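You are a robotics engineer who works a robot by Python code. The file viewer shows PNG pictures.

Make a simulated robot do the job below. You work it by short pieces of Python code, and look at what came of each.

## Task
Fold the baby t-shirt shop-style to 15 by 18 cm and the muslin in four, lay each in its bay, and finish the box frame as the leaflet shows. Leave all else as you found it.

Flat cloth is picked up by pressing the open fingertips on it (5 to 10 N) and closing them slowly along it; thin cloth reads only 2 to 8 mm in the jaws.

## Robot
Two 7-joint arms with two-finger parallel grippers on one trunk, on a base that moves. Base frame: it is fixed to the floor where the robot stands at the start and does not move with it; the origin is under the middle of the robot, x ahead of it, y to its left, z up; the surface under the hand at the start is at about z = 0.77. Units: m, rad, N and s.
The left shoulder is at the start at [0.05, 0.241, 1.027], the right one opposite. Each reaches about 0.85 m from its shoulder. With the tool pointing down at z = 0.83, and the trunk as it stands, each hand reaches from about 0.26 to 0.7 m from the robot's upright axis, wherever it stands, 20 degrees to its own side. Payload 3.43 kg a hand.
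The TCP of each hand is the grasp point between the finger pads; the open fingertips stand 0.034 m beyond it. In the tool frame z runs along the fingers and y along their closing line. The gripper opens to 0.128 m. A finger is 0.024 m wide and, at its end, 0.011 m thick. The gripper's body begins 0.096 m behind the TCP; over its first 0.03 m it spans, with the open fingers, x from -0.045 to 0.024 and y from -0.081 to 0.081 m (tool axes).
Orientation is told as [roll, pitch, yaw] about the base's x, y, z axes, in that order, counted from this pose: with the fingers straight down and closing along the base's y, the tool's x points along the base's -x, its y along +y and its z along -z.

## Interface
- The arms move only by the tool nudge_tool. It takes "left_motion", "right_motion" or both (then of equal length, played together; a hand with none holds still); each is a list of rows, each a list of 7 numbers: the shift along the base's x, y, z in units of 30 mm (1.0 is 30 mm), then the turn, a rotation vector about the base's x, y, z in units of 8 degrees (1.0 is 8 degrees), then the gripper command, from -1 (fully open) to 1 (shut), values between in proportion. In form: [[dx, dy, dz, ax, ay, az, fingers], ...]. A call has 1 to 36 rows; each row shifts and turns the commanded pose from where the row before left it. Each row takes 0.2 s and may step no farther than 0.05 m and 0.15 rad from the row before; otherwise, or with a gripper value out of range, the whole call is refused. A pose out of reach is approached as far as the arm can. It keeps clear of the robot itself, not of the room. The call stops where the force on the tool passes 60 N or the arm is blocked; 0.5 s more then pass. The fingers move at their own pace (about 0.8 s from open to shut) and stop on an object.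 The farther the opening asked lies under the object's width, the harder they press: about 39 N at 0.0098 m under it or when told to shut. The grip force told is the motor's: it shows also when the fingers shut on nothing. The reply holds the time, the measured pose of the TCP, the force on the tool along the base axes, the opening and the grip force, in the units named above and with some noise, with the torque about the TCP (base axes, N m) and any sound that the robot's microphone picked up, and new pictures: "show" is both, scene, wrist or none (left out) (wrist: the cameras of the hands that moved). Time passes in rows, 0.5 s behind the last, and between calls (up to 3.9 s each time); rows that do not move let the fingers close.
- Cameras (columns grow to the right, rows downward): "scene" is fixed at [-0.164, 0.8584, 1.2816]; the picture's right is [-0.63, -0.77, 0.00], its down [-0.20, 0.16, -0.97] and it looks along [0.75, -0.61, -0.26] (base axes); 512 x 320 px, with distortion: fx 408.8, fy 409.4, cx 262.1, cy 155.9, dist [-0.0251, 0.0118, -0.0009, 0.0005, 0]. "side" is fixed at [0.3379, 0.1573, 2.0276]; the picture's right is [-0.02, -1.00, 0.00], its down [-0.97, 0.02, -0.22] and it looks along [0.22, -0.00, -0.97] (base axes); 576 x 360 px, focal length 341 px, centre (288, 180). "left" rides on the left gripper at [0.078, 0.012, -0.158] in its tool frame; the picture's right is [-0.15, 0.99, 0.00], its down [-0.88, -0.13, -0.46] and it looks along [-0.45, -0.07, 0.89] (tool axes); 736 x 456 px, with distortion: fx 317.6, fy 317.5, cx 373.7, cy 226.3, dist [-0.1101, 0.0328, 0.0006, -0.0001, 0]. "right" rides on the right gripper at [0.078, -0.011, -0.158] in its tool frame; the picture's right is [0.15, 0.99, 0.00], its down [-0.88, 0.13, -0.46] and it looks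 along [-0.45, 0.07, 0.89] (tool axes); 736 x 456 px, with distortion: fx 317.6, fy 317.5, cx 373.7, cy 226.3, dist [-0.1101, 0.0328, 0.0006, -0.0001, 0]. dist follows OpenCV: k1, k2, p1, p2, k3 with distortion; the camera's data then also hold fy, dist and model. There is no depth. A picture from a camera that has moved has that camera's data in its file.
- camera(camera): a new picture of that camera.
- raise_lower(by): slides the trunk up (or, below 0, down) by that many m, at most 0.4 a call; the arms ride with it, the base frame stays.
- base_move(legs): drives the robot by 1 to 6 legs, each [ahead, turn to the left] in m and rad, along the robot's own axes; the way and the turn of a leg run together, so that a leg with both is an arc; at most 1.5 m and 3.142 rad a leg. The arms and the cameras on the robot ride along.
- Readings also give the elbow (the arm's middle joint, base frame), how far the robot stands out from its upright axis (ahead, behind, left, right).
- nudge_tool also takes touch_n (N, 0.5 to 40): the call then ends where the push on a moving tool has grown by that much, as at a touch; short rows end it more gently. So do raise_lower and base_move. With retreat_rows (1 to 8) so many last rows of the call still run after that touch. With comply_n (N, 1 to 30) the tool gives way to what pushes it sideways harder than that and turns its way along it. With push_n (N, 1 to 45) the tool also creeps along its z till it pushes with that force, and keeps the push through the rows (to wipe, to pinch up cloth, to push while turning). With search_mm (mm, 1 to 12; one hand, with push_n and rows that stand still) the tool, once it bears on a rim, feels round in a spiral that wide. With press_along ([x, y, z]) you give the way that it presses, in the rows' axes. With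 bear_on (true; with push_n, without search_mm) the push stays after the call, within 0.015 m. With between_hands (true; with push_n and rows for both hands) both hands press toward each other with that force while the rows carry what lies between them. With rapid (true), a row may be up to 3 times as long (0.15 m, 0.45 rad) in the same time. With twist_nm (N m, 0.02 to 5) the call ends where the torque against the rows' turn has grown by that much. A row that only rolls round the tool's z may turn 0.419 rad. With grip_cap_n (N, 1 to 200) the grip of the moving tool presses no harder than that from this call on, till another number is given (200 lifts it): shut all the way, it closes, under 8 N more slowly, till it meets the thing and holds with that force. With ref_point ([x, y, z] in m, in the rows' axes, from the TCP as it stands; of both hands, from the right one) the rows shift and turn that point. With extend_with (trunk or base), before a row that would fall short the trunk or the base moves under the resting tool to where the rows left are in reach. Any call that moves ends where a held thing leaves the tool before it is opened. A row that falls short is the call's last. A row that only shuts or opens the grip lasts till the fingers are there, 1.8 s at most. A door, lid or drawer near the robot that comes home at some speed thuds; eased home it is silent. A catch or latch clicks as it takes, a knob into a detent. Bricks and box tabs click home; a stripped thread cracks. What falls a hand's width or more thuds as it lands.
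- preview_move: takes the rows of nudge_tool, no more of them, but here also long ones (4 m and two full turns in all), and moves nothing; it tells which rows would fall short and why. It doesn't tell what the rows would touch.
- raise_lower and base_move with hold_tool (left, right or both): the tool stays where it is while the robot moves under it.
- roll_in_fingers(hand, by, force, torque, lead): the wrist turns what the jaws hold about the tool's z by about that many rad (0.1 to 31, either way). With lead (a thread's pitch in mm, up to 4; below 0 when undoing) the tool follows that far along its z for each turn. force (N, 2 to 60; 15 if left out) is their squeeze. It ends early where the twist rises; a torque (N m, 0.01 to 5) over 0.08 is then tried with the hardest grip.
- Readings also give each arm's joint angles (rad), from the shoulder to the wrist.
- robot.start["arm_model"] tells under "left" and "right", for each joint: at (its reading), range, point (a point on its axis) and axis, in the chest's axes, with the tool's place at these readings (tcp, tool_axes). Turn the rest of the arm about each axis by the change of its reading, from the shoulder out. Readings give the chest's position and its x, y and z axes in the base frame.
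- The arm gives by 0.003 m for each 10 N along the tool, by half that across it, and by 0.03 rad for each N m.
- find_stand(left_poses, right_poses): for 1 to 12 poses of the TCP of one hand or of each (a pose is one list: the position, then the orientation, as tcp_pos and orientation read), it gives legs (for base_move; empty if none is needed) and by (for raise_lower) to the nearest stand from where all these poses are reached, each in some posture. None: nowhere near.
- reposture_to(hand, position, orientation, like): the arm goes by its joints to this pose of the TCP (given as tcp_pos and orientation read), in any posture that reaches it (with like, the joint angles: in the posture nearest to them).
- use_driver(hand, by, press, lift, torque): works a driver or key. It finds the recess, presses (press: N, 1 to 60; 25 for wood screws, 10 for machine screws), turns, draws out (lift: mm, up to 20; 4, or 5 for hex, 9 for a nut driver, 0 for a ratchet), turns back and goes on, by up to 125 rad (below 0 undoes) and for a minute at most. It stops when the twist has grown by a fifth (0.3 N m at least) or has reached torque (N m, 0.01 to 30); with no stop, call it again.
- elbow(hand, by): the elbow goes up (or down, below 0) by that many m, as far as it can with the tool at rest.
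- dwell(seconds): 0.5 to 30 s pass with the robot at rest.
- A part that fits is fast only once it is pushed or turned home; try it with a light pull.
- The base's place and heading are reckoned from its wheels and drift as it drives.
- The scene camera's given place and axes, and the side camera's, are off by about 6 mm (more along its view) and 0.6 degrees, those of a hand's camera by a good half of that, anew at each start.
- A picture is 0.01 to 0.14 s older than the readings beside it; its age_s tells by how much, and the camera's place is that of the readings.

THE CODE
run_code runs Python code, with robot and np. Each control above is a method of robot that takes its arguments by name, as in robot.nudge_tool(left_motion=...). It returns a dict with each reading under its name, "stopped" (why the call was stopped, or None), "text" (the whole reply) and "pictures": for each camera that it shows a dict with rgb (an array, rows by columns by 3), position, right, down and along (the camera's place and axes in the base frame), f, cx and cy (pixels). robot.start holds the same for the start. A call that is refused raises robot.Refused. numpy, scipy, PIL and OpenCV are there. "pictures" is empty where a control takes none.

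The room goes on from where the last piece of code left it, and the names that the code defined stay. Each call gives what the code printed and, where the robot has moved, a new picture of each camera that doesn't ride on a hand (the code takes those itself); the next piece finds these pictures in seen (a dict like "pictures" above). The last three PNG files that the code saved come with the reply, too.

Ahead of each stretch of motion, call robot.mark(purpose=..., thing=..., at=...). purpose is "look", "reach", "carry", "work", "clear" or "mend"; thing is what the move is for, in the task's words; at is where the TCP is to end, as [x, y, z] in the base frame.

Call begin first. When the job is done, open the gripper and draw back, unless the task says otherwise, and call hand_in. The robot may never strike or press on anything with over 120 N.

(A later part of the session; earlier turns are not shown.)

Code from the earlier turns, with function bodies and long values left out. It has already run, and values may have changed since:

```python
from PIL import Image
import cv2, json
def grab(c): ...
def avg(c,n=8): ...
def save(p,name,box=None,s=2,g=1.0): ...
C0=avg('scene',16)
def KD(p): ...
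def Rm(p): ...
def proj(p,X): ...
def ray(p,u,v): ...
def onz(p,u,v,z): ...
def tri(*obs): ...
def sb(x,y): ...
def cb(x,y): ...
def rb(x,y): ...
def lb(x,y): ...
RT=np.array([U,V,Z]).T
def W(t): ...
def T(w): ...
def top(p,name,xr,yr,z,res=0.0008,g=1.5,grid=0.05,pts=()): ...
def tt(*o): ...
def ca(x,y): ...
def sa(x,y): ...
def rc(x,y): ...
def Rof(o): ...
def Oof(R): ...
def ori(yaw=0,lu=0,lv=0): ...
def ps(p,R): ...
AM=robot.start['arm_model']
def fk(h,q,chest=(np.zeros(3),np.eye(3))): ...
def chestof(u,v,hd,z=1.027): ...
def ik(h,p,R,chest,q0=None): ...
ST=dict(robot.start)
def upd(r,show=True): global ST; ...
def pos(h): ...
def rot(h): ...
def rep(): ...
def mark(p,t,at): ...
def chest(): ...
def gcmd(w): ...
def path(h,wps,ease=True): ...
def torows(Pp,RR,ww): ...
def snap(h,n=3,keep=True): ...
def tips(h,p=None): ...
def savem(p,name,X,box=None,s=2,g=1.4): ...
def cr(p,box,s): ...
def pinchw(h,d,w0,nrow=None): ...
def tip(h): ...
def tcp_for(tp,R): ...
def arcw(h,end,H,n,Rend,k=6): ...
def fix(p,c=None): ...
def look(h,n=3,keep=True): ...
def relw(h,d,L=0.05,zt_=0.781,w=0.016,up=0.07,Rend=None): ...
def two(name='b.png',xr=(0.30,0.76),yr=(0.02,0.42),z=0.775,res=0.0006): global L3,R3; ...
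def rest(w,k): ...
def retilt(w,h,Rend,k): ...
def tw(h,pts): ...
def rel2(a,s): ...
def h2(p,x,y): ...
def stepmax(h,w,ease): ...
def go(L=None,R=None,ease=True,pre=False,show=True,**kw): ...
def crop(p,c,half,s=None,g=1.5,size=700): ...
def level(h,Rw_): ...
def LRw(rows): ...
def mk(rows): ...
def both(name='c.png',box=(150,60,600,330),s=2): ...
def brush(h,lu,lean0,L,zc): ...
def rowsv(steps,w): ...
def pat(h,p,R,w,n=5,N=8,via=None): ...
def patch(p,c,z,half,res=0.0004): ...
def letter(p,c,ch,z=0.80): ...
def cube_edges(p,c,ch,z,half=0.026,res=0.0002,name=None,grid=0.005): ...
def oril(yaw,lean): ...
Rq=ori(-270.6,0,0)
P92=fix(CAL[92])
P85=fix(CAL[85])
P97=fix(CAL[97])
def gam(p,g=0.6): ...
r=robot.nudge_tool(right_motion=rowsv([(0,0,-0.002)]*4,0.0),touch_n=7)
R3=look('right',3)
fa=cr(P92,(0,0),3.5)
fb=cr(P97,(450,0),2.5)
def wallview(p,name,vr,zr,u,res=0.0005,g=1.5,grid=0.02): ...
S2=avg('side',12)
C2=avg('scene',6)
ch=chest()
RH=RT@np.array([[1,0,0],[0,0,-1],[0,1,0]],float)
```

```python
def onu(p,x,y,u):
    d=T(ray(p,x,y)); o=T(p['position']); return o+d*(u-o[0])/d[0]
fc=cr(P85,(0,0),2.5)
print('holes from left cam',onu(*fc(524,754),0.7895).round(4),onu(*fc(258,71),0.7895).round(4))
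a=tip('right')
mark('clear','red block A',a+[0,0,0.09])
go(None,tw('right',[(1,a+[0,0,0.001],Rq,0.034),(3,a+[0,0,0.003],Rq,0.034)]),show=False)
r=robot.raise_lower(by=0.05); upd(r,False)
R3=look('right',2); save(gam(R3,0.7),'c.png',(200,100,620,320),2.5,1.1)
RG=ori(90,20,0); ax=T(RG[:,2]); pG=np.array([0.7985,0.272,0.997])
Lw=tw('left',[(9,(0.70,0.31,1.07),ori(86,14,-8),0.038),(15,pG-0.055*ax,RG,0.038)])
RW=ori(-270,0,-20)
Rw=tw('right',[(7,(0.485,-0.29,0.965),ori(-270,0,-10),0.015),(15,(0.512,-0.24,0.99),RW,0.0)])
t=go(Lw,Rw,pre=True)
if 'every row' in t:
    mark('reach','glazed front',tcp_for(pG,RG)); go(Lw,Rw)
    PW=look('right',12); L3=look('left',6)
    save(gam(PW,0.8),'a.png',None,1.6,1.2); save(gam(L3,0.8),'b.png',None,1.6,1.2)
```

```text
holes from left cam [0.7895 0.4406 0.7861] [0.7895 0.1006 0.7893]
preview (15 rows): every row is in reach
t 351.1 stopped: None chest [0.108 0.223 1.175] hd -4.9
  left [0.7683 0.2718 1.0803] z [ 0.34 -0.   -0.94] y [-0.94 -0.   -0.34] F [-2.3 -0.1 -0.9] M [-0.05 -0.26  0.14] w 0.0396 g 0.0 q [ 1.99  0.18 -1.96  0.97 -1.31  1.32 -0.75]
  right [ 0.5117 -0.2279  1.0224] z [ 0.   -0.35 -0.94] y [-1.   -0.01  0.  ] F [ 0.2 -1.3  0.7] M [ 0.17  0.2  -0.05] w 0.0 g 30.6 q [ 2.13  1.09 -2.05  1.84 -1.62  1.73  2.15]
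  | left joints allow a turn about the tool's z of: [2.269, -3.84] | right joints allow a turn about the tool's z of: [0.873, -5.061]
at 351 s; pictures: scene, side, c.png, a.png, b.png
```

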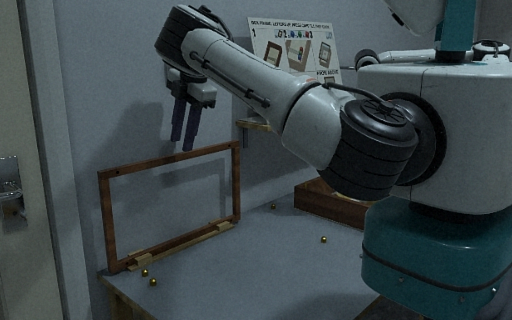

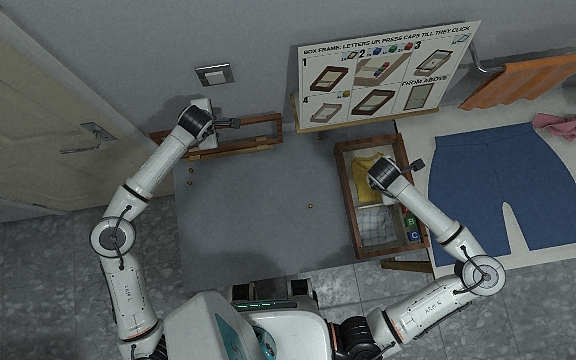

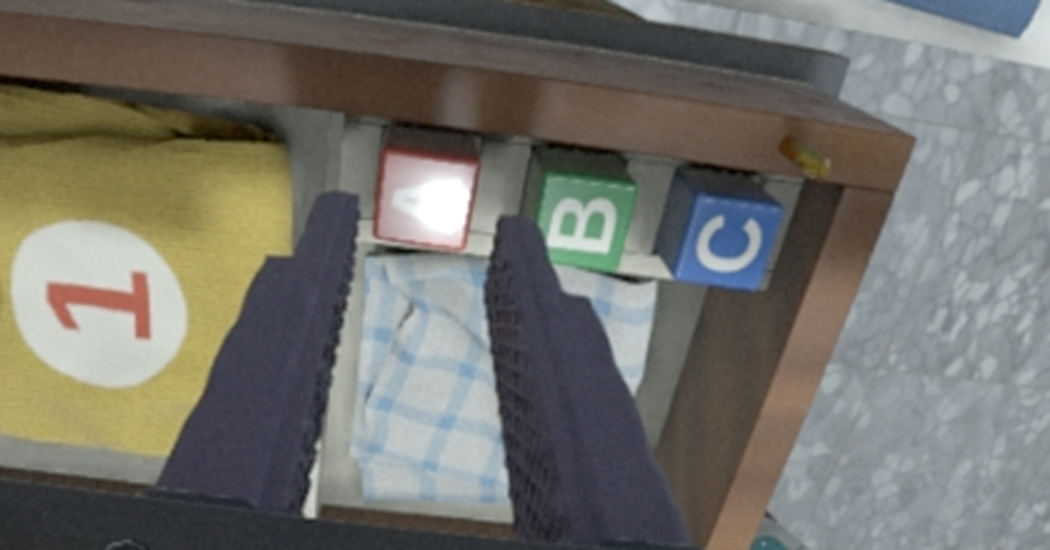

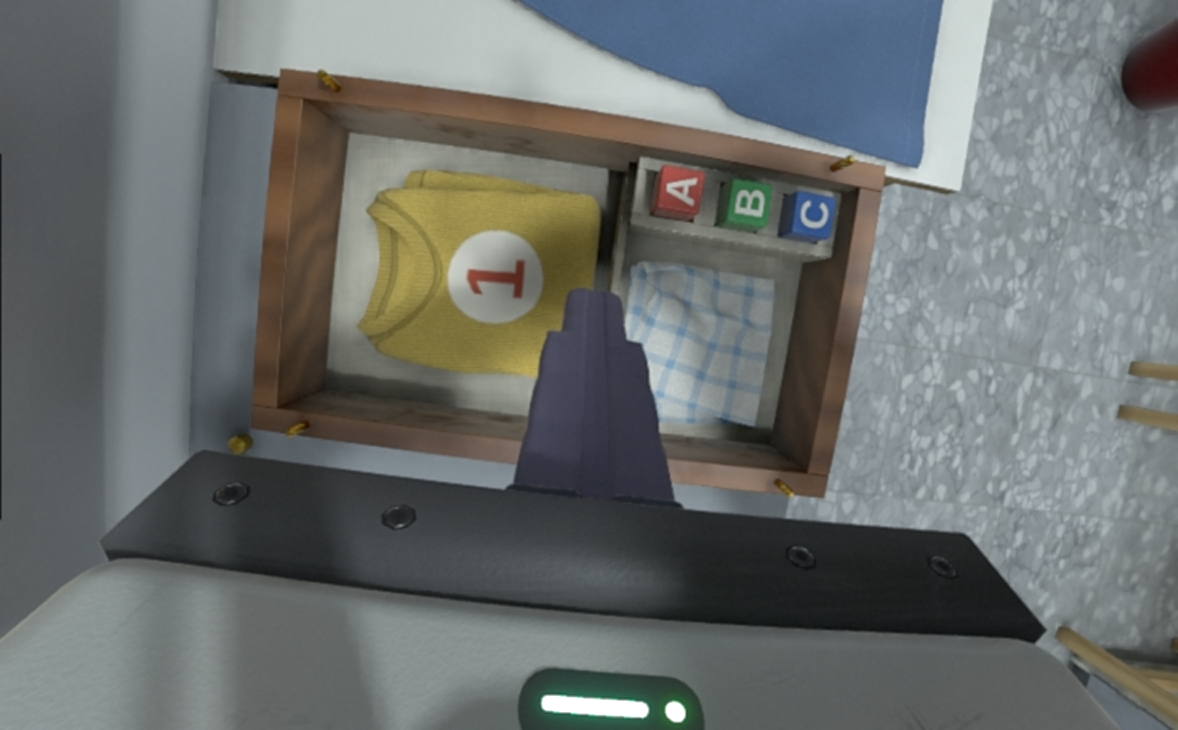

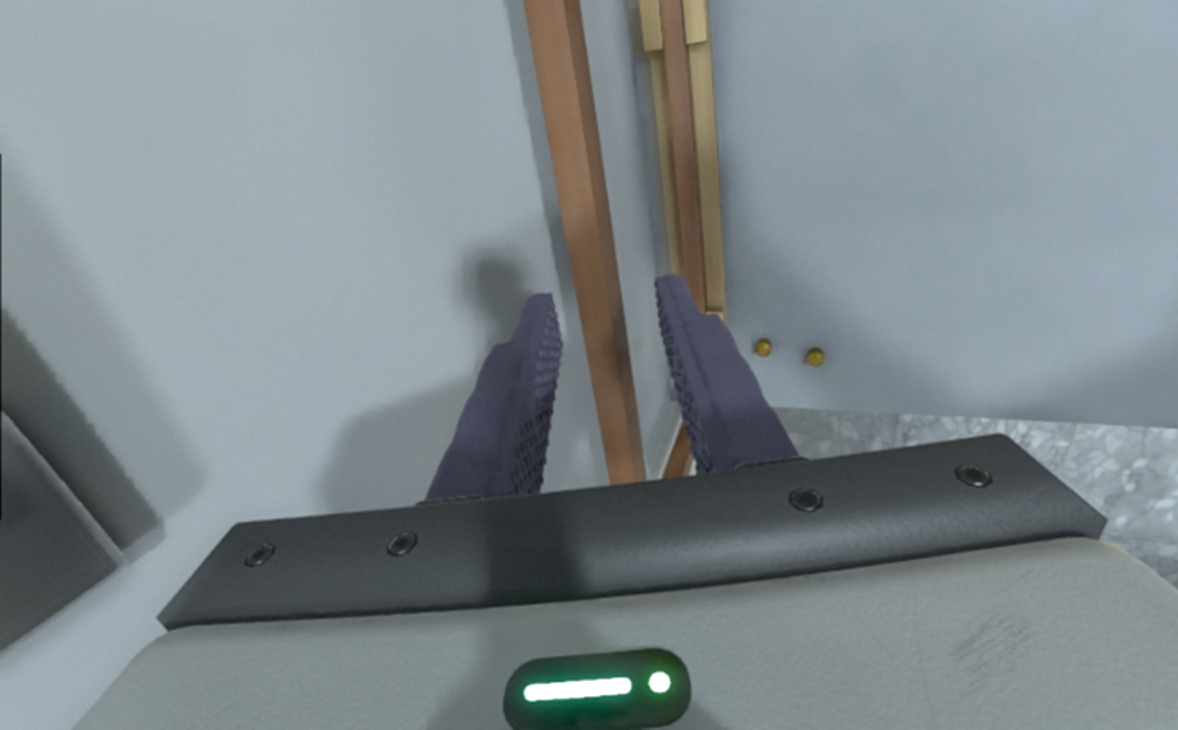

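```python
print(tip('left'))
Image.fromarray(np.hstack([top(gam(L3,0.8),None,(0.77,0.83),(0.20,0.30),1.021,0.0002,g=1.2,grid=0.01),top(gam(L3,0.8),None,(0.77,0.83),(0.12,0.22),0.796,0.0002,g=1.2,grid=0.01)])).save('a.png')
Image.fromarray(np.hstack([top(gam(P92,0.7),None,(0.77,0.83),(0.05,0.17),0.796,0.0002,g=1.2,grid=0.01),top(gam(P97,0.7),None,(0.77,0.83),(0.05,0.17),0.796,0.0002,g=1.2,grid=0.01)])).save('b.png')
Image.fromarray(np.hstack([wallview(gam(P92,0.7),None,(0.05,0.13),(0.77,0.86),0.7895,0.00015,1.2,0.01),wallview(gam(P97,0.7),None,(0.05,0.13),(0.77,0.86),0.7895,0.00015,1.2,0.01)])).save('c.png')
```

```text
[0.77978786 0.27172746 1.04830369]
at 351 s; pictures: a.png, b.png, c.png
```

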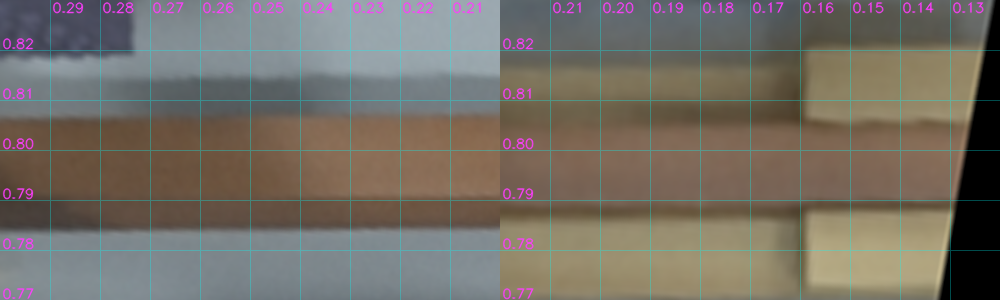

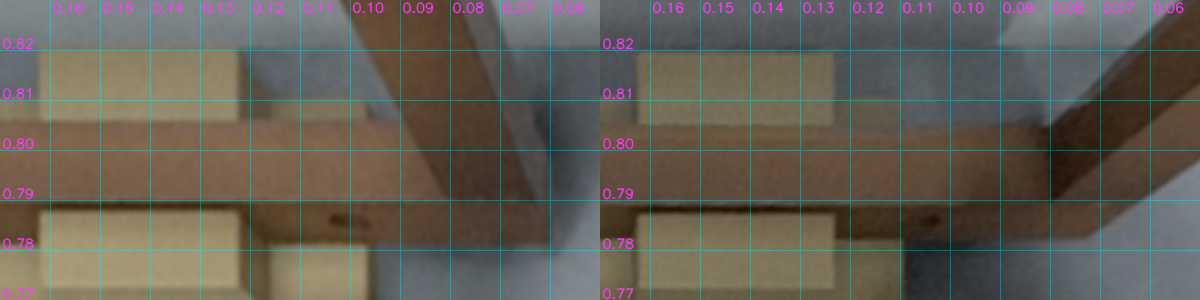

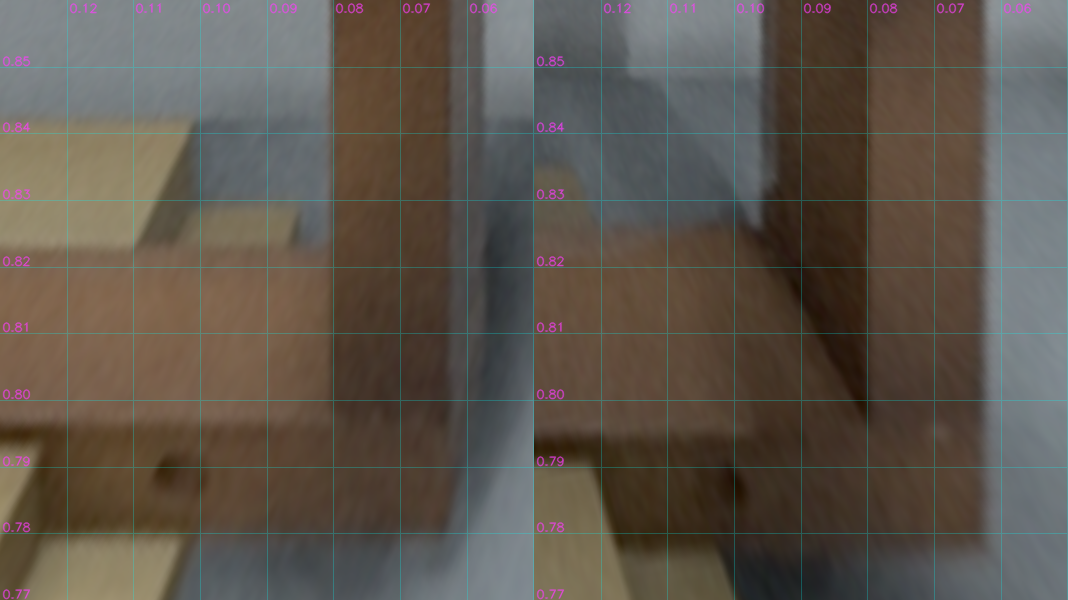

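```python
vF=0.2725
Lw=tw('left',[(5,(0.7975,vF,0.997),ori(90,19,0),0.036),(8,(0.789,vF,0.997),ori(90,14.5,0),0.03),(11,(0.780,vF,0.997),ori(90,10,0),0.023),(13,(0.7795,vF,0.997),ori(90,10,0),0.0),(15,(0.7795,vF,0.997),ori(90,10,0),0.0)])
t=go(Lw,None,pre=True)
if 'every row' in t:
    go(Lw,None,grip_cap_n=14); print(tip('left'))
    L3=look('left',4); save(gam(L3,0.8),'b.png',None,1.6,1.2)
    top(gam(L3,0.8),'a.png',(0.76,0.84),(0.12,0.22),0.795,0.0002,g=1.2,grid=0.01)
```

```text
preview (15 rows): every row is in reach
t 355.3 stopped: None chest [0.108 0.223 1.175] hd -4.9
  left [0.7726 0.2722 1.0306] z [ 0.18  0.01 -0.98] y [-0.98 -0.   -0.18] F [-2.6 -1.2 -1.4] M [ 0.29 -0.39  0.07] w 0.0173 g 11.5 q [ 1.84  0.06 -1.93  0.65 -1.24  1.44 -0.93]
  right [ 0.5115 -0.2281  1.0225] z [ 0.   -0.35 -0.94] y [-1.   -0.01  0.  ] F [-0.  -1.6  0.9] M [ 0.24  0.16 -0.07] w 0.0 g 30.6 q [ 2.13  1.09 -2.05  1.84 -1.62  1.73  2.14]
  | left joints allow a turn about the tool's z of: [2.094, -4.014]
[0.7785423  0.27239861 0.99712565]
at 355 s; pictures: scene, side, b.png, a.png
```

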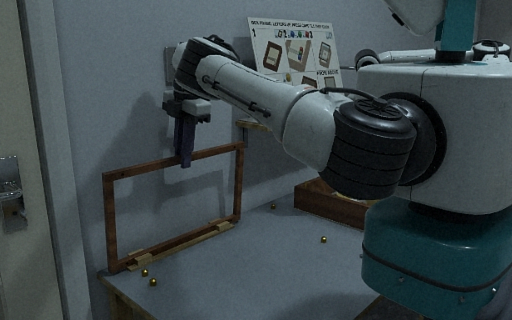

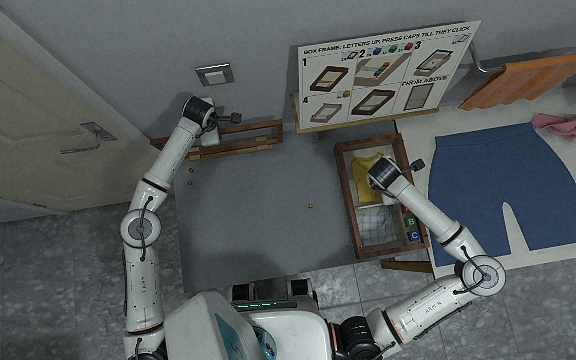

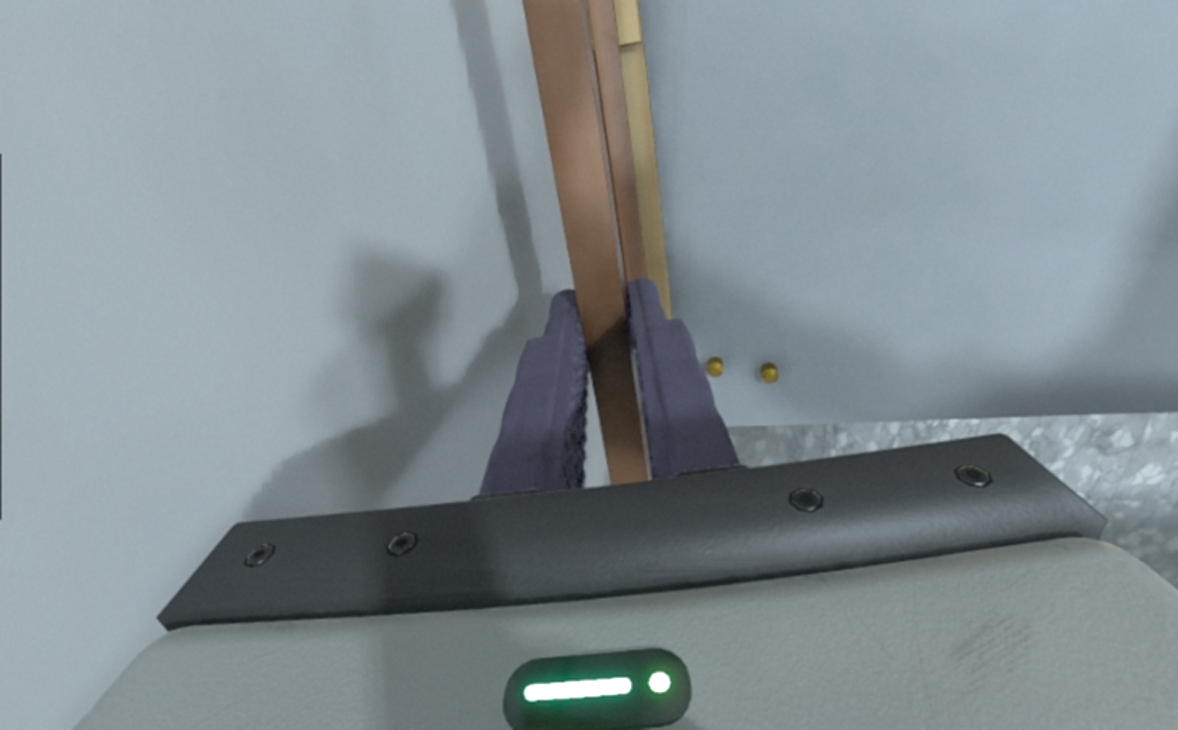

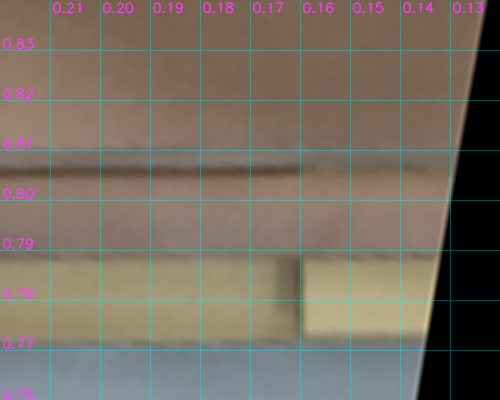

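```python
R10=ori(90,10,0)
mark('carry','glazed front',(0.523,-0.113,0.872))
Lw=tw('left',[(2,(0.7765,vF,1.002),R10,0.0),(4,(0.769,vF,1.006),R10,0.0),(6,(0.760,vF,1.009),R10,0.0)])
go(Lw,None)
if ST['left_grip_width']>0.012:
    Lw=tw('left',[(2,(0.7595,vF,1.011),R10,0.0),(6,(0.752,vF,1.045),R10,0.0),(7,(0.752,vF,1.045),R10,0.0),(8,(0.752,vF,1.045),R10,0.0)])
    go(Lw,None,grip_cap_n=200); print(tip('left'))
    L3=look('left',4); save(gam(L3,0.8),'b.png',None,1.3,1.2)
    C2=avg('scene',4); wallview(C2,'a.png',(0.02,0.52),(0.75,1.10),0.77)
```

```text
t 356.9 stopped: None chest [0.111 0.223 1.175] hd -4.9
  left [0.7691 0.2751 1.0422] z [ 0.21 -0.   -0.98] y [-0.98 -0.   -0.21] F [26.4 -3.  -4.2] M [ 0.13 -1.14 -0.1 ] w 0.018 g 14.3 q [ 1.89  0.13 -1.93  0.81 -1.26  1.4  -0.86]
  right [ 0.5147 -0.2282  1.021 ] z [-0.   -0.35 -0.94] y [-1.   -0.    0.01] F [-0.8 -1.1  1.3] M [ 0.12  0.   -0.04] w 0.0 g 30.3 q [ 2.13  1.09 -2.05  1.84 -1.62  1.73  2.14]
  | left joints allow a turn about the tool's z of: [2.094, -4.014]
t 358.0 stopped: stopped in row 4 (left hand): the force on the tool passed its limit at 73 N (the readings are from after the stop); the commanded pose is now the measured one chest [0.11  0.223 1.175] hd -5.0
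  left [0.768  0.2757 1.0467] z [ 0.23 -0.01 -0.97] y [-0.97 -0.   -0.23] F [13.2 -3.4 -5.2] M [ 0.12 -0.6  -0.15] w 0.0169 g 38.7 q [ 1.92  0.14 -1.96  0.84 -1.24  1.38 -0.84]
  right [ 0.513  -0.2283  1.0214] z [-0.   -0.35 -0.94] y [-1.   -0.01  0.  ] F [ 0.5 -1.1  2.2] M [ 0.36  0.28 -0.1 ] w 0.0 g 30.3 q [ 2.16  1.09 -2.09  1.84 -1.61  1.71  2.14]
  | left joints allow a turn about the tool's z of: [2.094, -4.014] | stops so far: 1, the hardest at 73 N | stopped in row 4 (left hand): the force on the tool passed its limit at 73 N (the readings are from after the stop); the commanded pose is now the measured one
[0.77579758 0.27542817 1.01359668]
at 358 s; hardest force stop 73 N; pictures: scene, side, b.png, a.png
```

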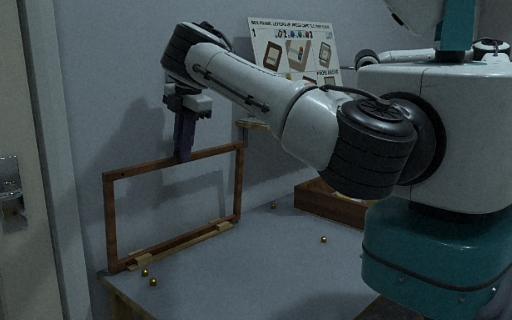

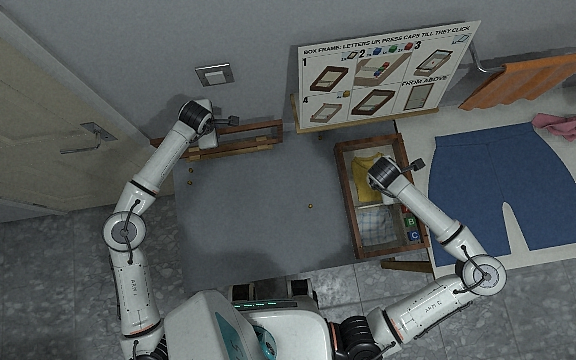

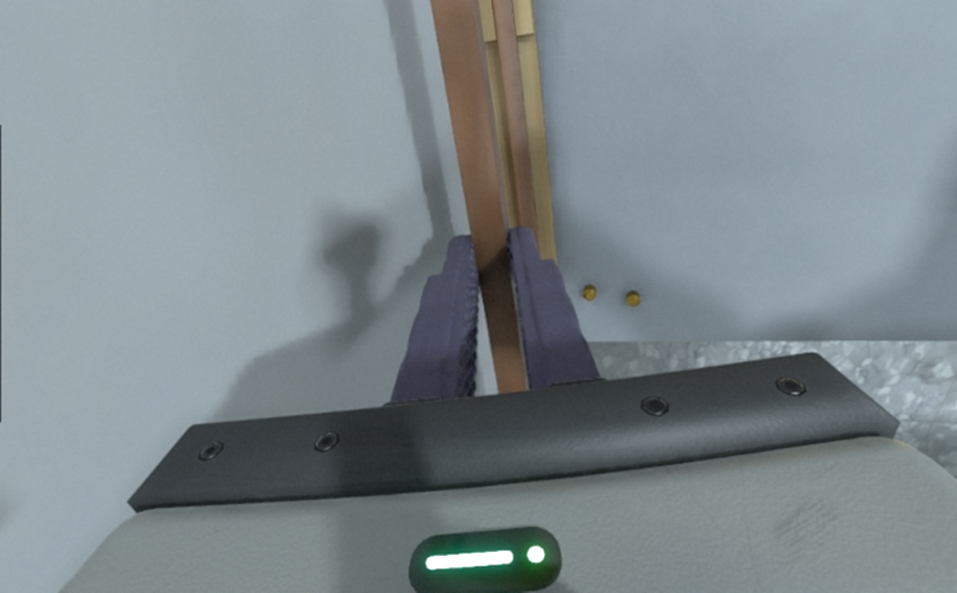

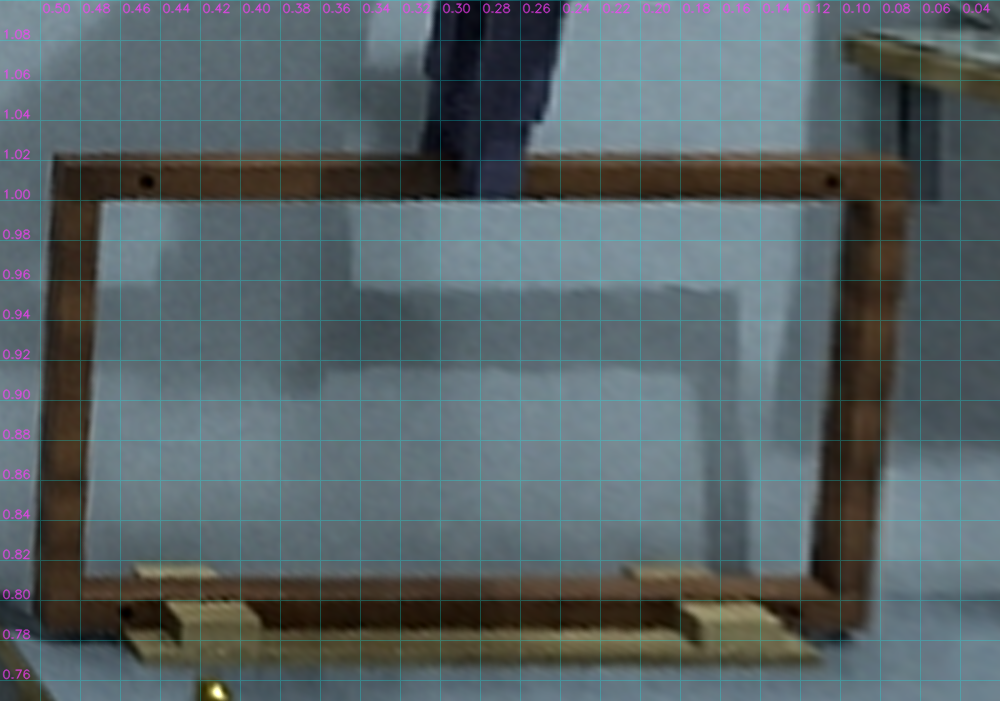

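```python
R12=ori(90,12,0)
mark('mend','glazed front',tcp_for((0.7868,vF,0.996),R12))
Lw=tw('left',[(2,(0.7815,0.2745,1.0135),R12,0.0),(4,(0.7835,vF,1.0125),R12,0.03),(8,(0.7868,vF,0.996),R12,0.03),(10,(0.7868,vF,0.996),R12,0.0),(11,(0.7868,vF,0.996),R12,0.0)])
go(Lw,None); print(tip('left')); F0=T(ST['left_contact_force'])
L3=look('left',3); save(gam(L3,0.8),'b.png',None,1.3,1.2)
```

```text
t 361.2 stopped: None chest [0.108 0.223 1.175] hd -5.0
  left [0.7724 0.2722 1.0316] z [ 0.18  0.01 -0.98] y [-0.98 -0.   -0.18] F [-1.7 -1.9  0.6] M [0.25 0.04 0.12] w 0.0169 g 39.3 q [ 1.85  0.06 -1.96  0.66 -1.22  1.44 -0.93]
  right [ 0.5116 -0.2281  1.0225] z [ 0.   -0.35 -0.94] y [-1.   -0.01  0.  ] F [ 0.2 -1.5  1.7] M [ 0.38  0.26 -0.07] w 0.0 g 29.7 q [ 2.16  1.09 -2.09  1.84 -1.61  1.71  2.14]
  | left joints allow a turn about the tool's z of: [2.094, -4.014] | stops so far: 1, the hardest at 73 N
[0.77846381 0.27232859 0.99814973]
at 361 s; pictures: scene, side, b.png
```

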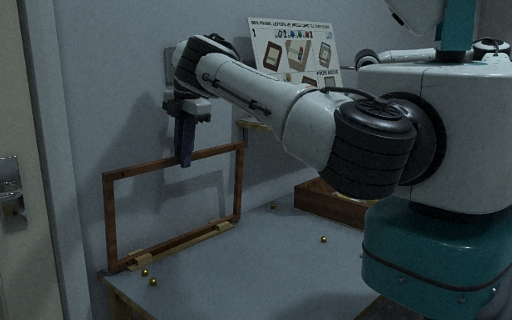

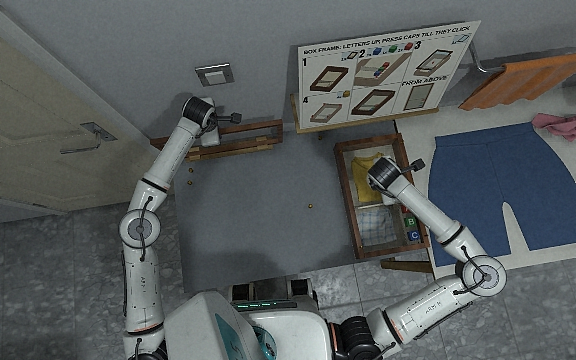

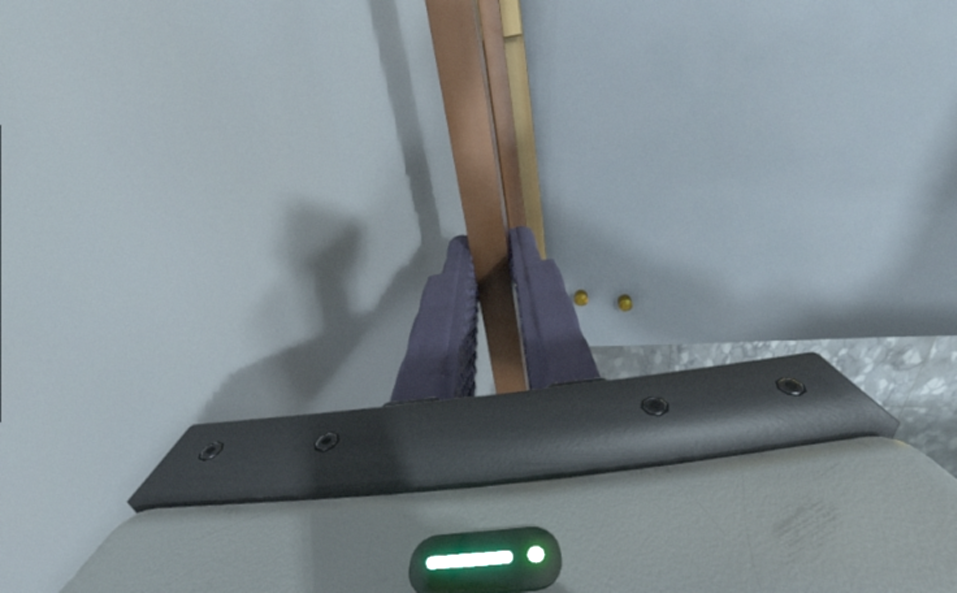

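```python
mark('carry','glazed front',(0.523,-0.113,0.872))
Lw=tw('left',[(3,(0.7855,vF,0.9985),R12,0.0),(7,(0.785,vF,1.0095),R12,0.0),(8,(0.785,vF,1.0095),R12,0.0),(9,(0.785,vF,1.0095),R12,0.0)])
go(Lw,None,touch_n=14); print(tip('left'))
L3=look('left',3); save(gam(L3,0.8),'b.png',None,1.3,1.2)
C3=avg('scene',6); wallview(C3,'a.png',(0.02,0.52),(0.75,1.10),0.785)
```

```text
t 363.2 stopped: None chest [0.108 0.223 1.175] hd -5.0
  left [0.7771 0.2732 1.0403] z [ 0.2   0.   -0.98] y [-0.98 -0.   -0.2 ] F [-3.7  0.  -6.1] M [-0.01  0.51  0.04] w 0.0176 g 39.1 q [ 1.86  0.06 -1.95  0.65 -1.23  1.43 -0.94]
  right [ 0.5118 -0.2281  1.0227] z [ 0.   -0.35 -0.94] y [-1.   -0.01  0.  ] F [ 0.2 -1.7  1.5] M [ 0.39  0.25 -0.07] w 0.0 g 30.1 q [ 2.16  1.09 -2.09  1.84 -1.61  1.71  2.14]
  | left joints allow a turn about the tool's z of: [2.094, -4.014] | stops so far: 1, the hardest at 73 N
[0.78379665 0.27326144 1.00697106]
at 363 s; pictures: scene, side, b.png, a.png
```

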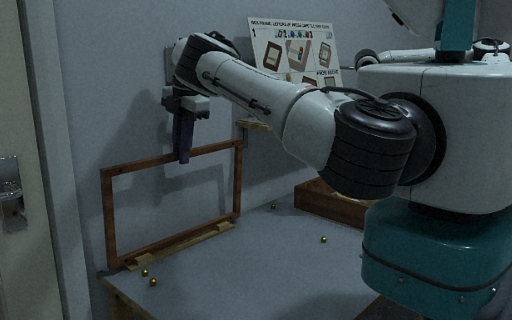

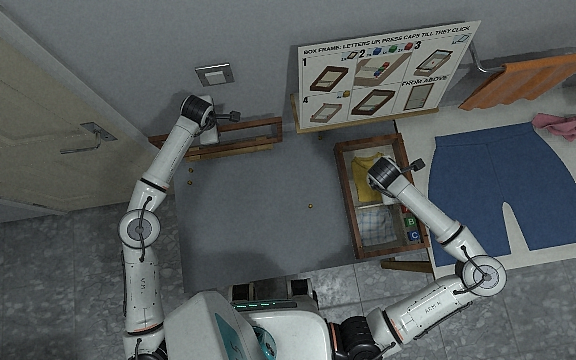

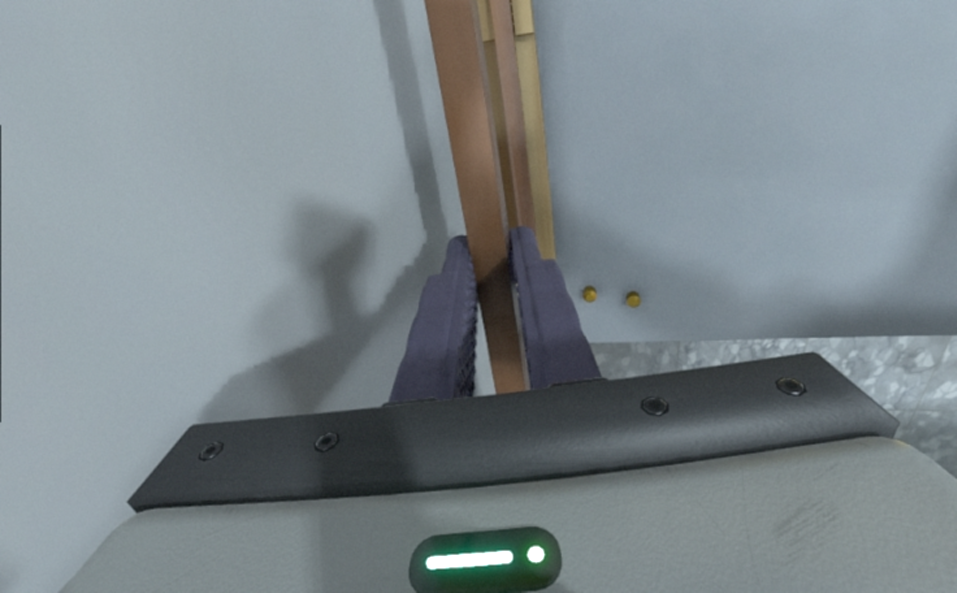

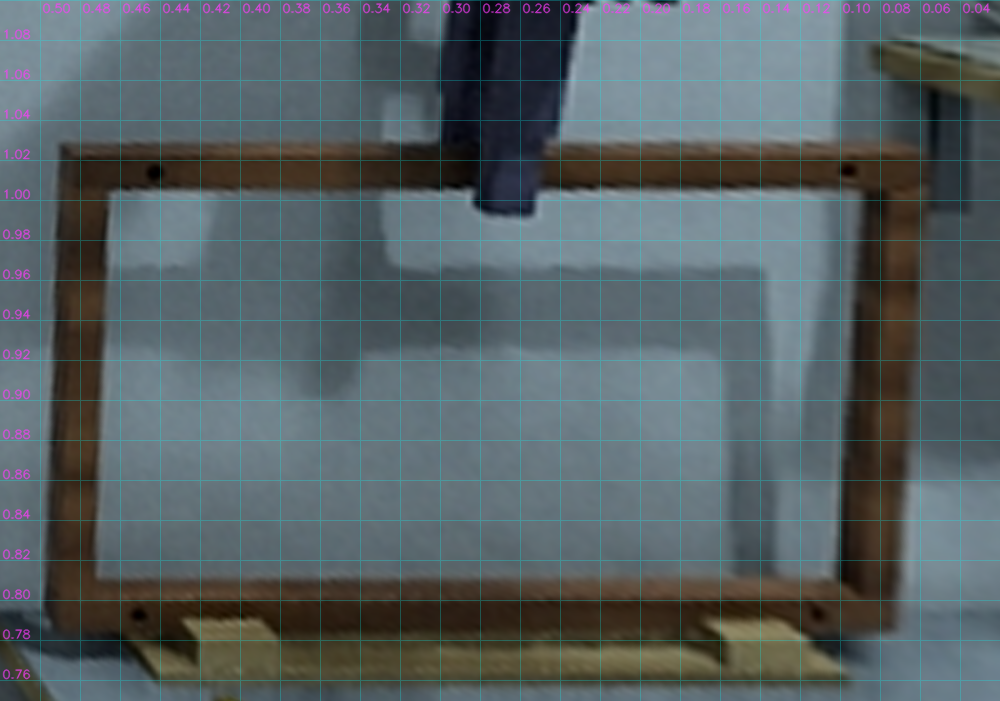

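```python
Lw=tw('left',[(2,(0.780,0.273,1.0115),R12,0.0),(4,(0.770,0.273,1.0155),R12,0.0),(6,(0.757,0.273,1.022),R12,0.0),(9,(0.742,0.273,1.042),R12,0.0)])
go(Lw,None,touch_n=12); print(tip('left'))
if ST['stopped'] is None and abs(T(ST['left_contact_force'])[0])<8:
    r=robot.dwell(seconds=0.5); upd(r); print(ST['left_mean force'])
L3=look('left',6); save(gam(L3,0.8),'b.png',None,1.6,1.2)
C3=avg('scene',6); save(C3,'a.png',(80,100,280,290),5,1.6)
```

```text
t 366.4 stopped: None chest [0.108 0.223 1.175] hd -5.0
  left [0.7365 0.2729 1.0776] z [ 0.23 -0.   -0.97] y [-0.97 -0.   -0.23] F [-1.2 -1.3 -6.2] M [ 0.27 -0.26 -0.06] w 0.0158 g 37.0 q [ 2.    0.21 -1.94  1.02 -1.24  1.41 -0.74]
  right [ 0.5118 -0.2281  1.0225] z [-0.   -0.35 -0.94] y [-1.   -0.01  0.  ] F [-0.3 -1.7  1.6] M [ 0.4   0.15 -0.03] w 0.0 g 30.4 q [ 2.16  1.09 -2.09  1.84 -1.61  1.71  2.14]
  | left joints allow a turn about the tool's z of: [2.269, -3.84] | stops so far: 1, the hardest at 73 N
[0.74439856 0.27278355 1.04452703]
t 366.9 stopped: None chest [0.108 0.223 1.175] hd -5.0
  left [0.7373 0.2722 1.078 ] z [ 0.23 -0.   -0.97] y [-0.97 -0.   -0.23] F [-1.1 -2.4 -5.8] M [ 0.41 -0.21 -0.01] w 0.0158 g 36.9 q [ 2.    0.2  -1.94  1.01 -1.24  1.41 -0.74]
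  right [ 0.5119 -0.2281  1.0225] z [-0.   -0.35 -0.94] y [-1.   -0.01  0.  ] F [-0.4 -1.7  1.7] M [ 0.4   0.13 -0.03] w 0.0 g 30.6 q [ 2.16  1.09 -2.09  1.84 -1.61  1.71  2.14]
  | stops so far: 1, the hardest at 73 N
[-0.89, -1.9, -5.99]
at 367 s; pictures: scene, side, b.png, a.png
```

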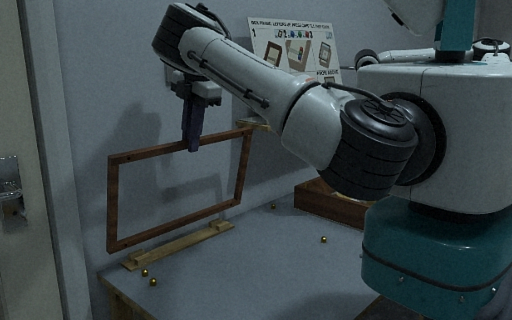

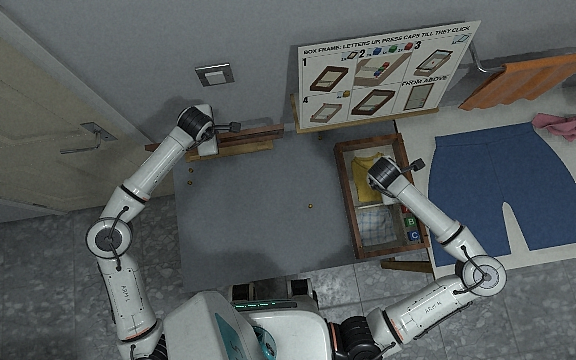

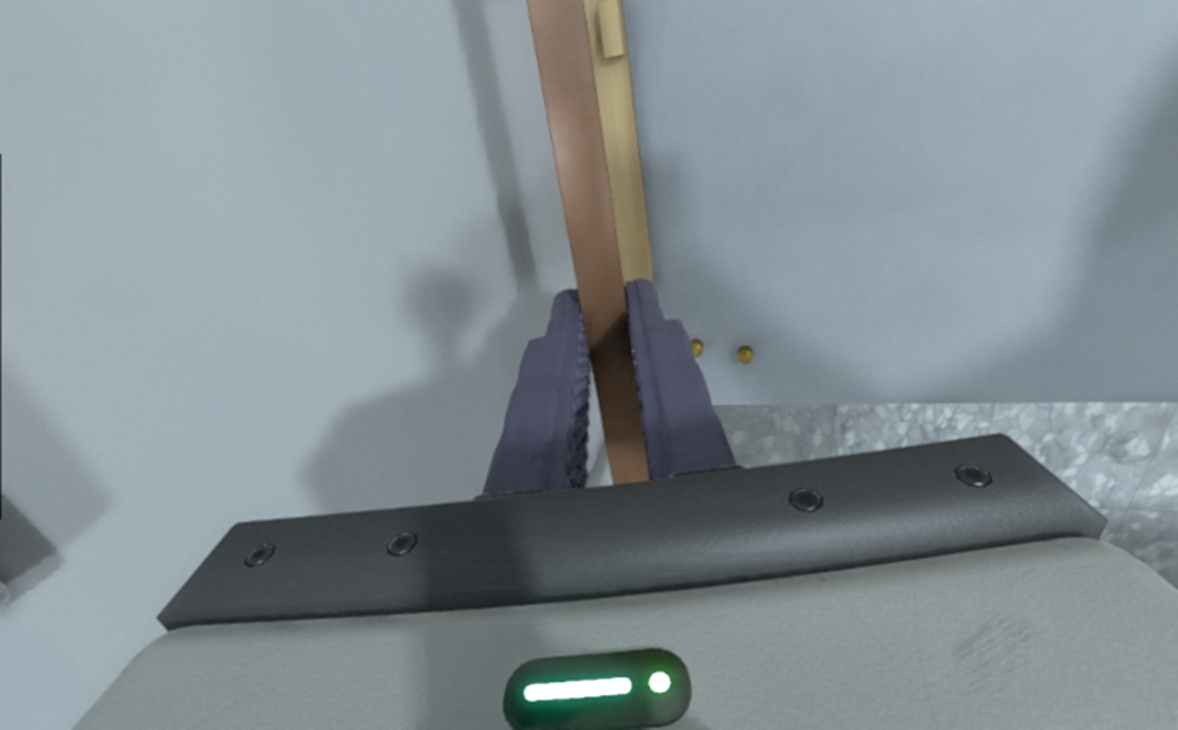

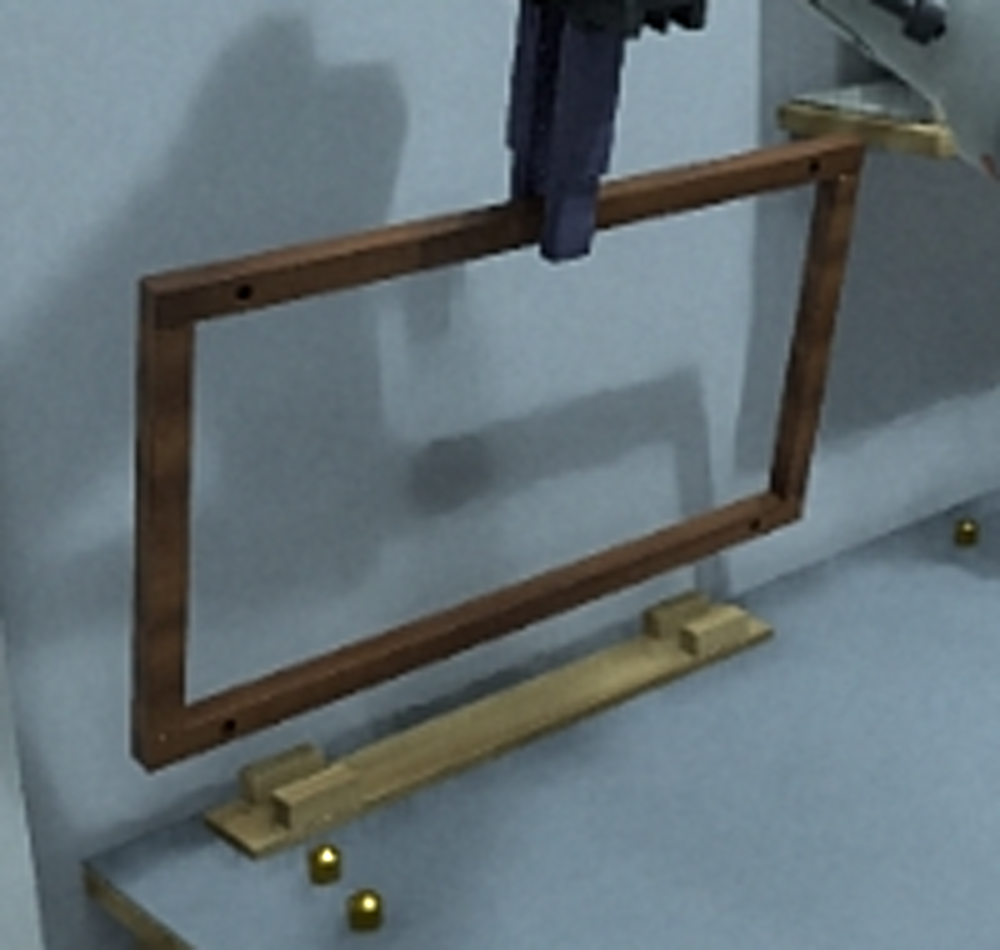

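```python
W1=[(6,(0.655,0.275,1.045),ori(112,8,0),0.0),(13,(0.565,0.275,1.04),ori(155,2,-12),0.0),(19,(0.527,0.265,1.025),ori(178,0,-32),0.0),(25,(0.523,0.24,0.995),ori(180,0,-55),0.0)]
W2=[(30,(0.523,0.20,0.96),ori(180,0,-75),0.0),(34,(0.523,0.13,0.945),ori(180,0,-90),0.0)]
W3=[(35,(0.523,-0.147,0.93),ori(180,0,-90),0.0),(36,(0.523,-0.147,0.872),ori(180,0,-90),0.0)]
pp=path('left',tw('left',W1+W2+W3),False); print(robot.preview_move(left_motion=torows(*pp))['text'])
t=go(tw('left',W1),None,pre=True)
if 'every row' in t:
    go(tw('left',W1),None); print(tip('left'))
    L3=look('left',4); save(gam(L3,0.8),'b.png',None,1.3,1.2)
    C3=avg('scene',6); save(C3,'a.png',(130,100,400,320),4,1.6)
```

```text
steps too long 0.2774058398808504 0.11404855102310285
every row is in reach
preview (25 rows): every row is in reach
t 372.6 stopped: None chest [0.108 0.223 1.175] hd -5.0
  left [0.5236 0.2684 1.0139] z [-0.   -0.82 -0.58] y [ 0.   -0.58  0.82] F [-2.  -2.1 -3.2] M [ 0.66 -0.27  0.36] w 0.0158 g 37.1 q [ 1.83  1.07 -1.96  2.07 -0.77  0.62  0.59]
  right [ 0.5117 -0.2283  1.0225] z [ 0.   -0.35 -0.94] y [-1.   -0.01  0.  ] F [-0.3 -2.1  0.9] M [ 0.3   0.13 -0.04] w 0.0 g 30.1 q [ 2.16  1.09 -2.09  1.84 -1.61  1.71  2.14]
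  | left joints allow a turn about the tool's z of: [3.84, -2.967] | stops so far: 1, the hardest at 73 N
[0.52356683 0.2406084  0.99434474]
at 373 s; pictures: scene, side, b.png, a.png
```

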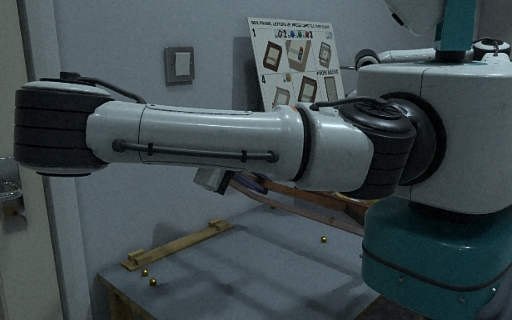

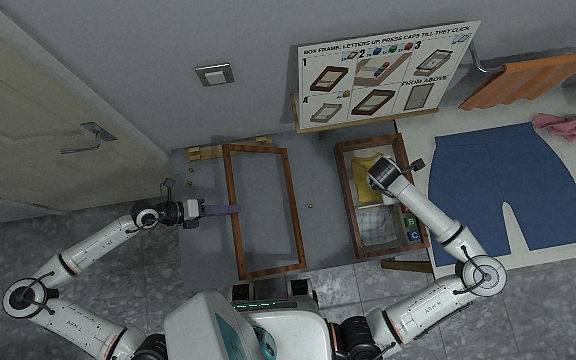

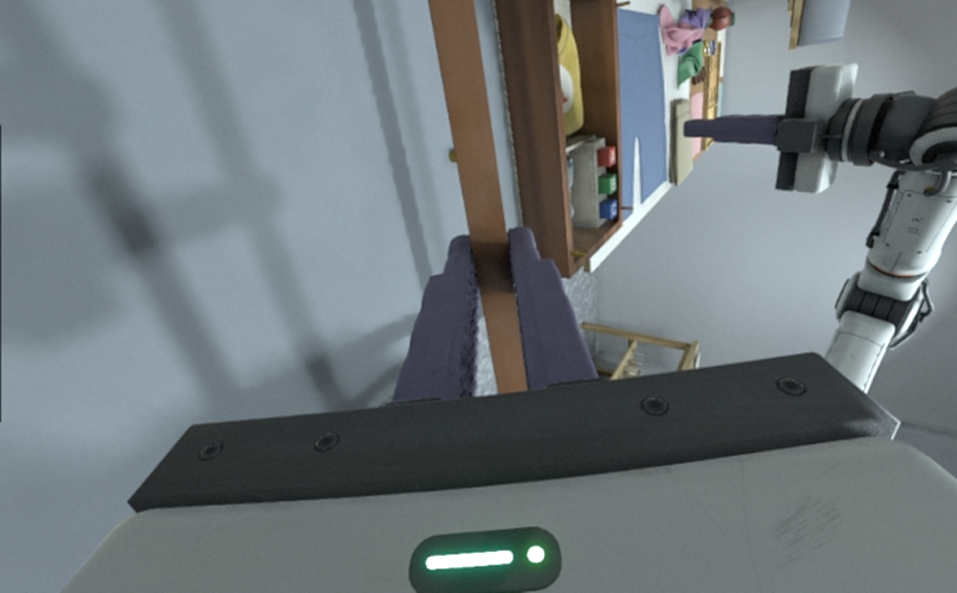

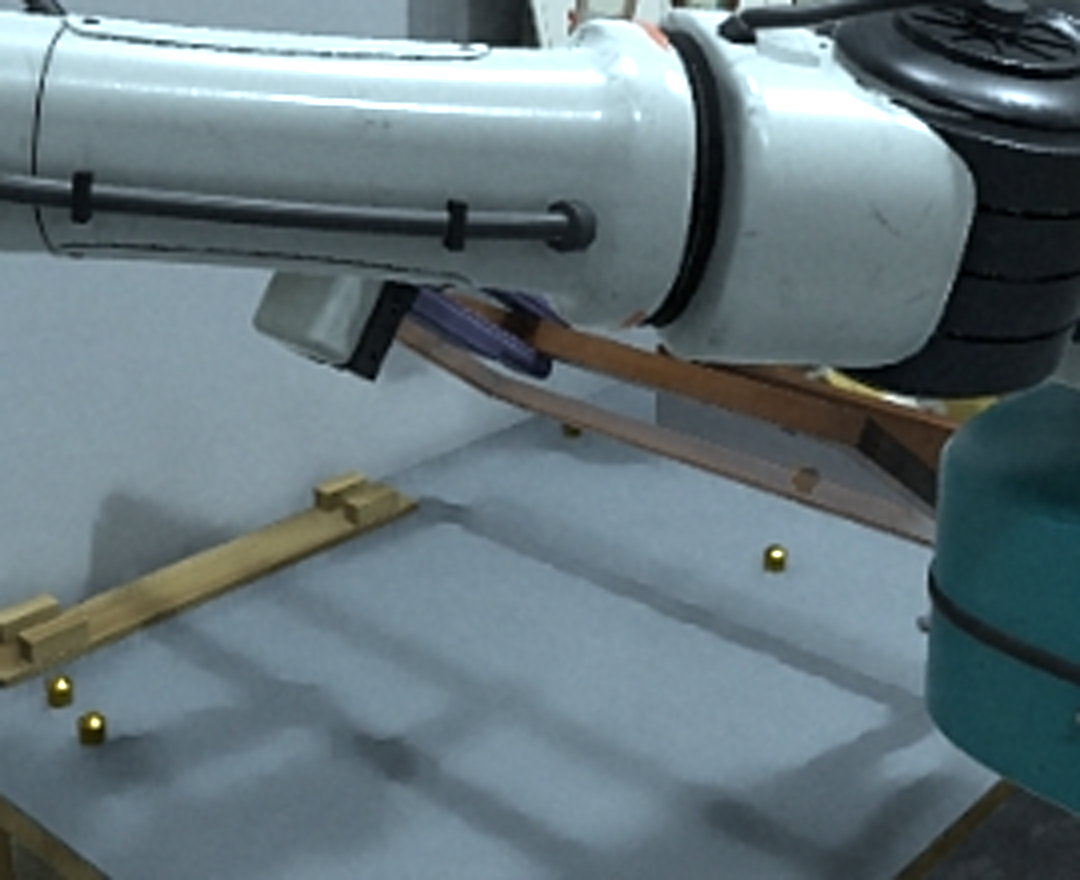

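```python
W2=[(5,(0.523,0.19,0.965),ori(180,0,-74),0.0),(10,(0.523,0.10,0.945),ori(180,0,-88),0.0),(17,(0.523,-0.07,0.935),ori(180,0,-90),0.0),(22,(0.523,-0.147,0.917),ori(180,0,-90),0.0)]
t=go(tw('left',W2),None,pre=True)
if 'every row' in t:
    go(tw('left',W2),None); print(tip('left'))
    L3=look('left',4); save(gam(L3,0.8),'b.png',None,1.3,1.2)
    PF=look('right',12); save(gam(PF,0.8),'a.png',(130,10,590,340),2.5,1.2)
```

```text
preview (22 rows): every row is in reach
t 377.4 stopped: None chest [0.108 0.223 1.175] hd -5.0
  left [ 0.5219 -0.1135  0.9172] z [ 0. -1. -0.] y [-0. -0.  1.] F [-3.1 -0.2 -4.9] M [0.21 0.02 0.63] w 0.0158 g 36.9 q [ 0.86 -0.08 -1.4   1.07 -0.34  0.37 -0.43]
  right [ 0.5118 -0.2283  1.0224] z [ 0.   -0.35 -0.94] y [-1.   -0.01  0.  ] F [-0.2 -2.1  1. ] M [ 0.3   0.15 -0.06] w 0.0 g 30.5 q [ 2.16  1.09 -2.09  1.84 -1.61  1.71  2.14]
  | left joints allow a turn about the tool's z of: [2.967, -4.363] | stops so far: 1, the hardest at 73 N
[ 0.52200581 -0.14752481  0.91703693]
at 377 s; pictures: scene, side, b.png, a.png
```

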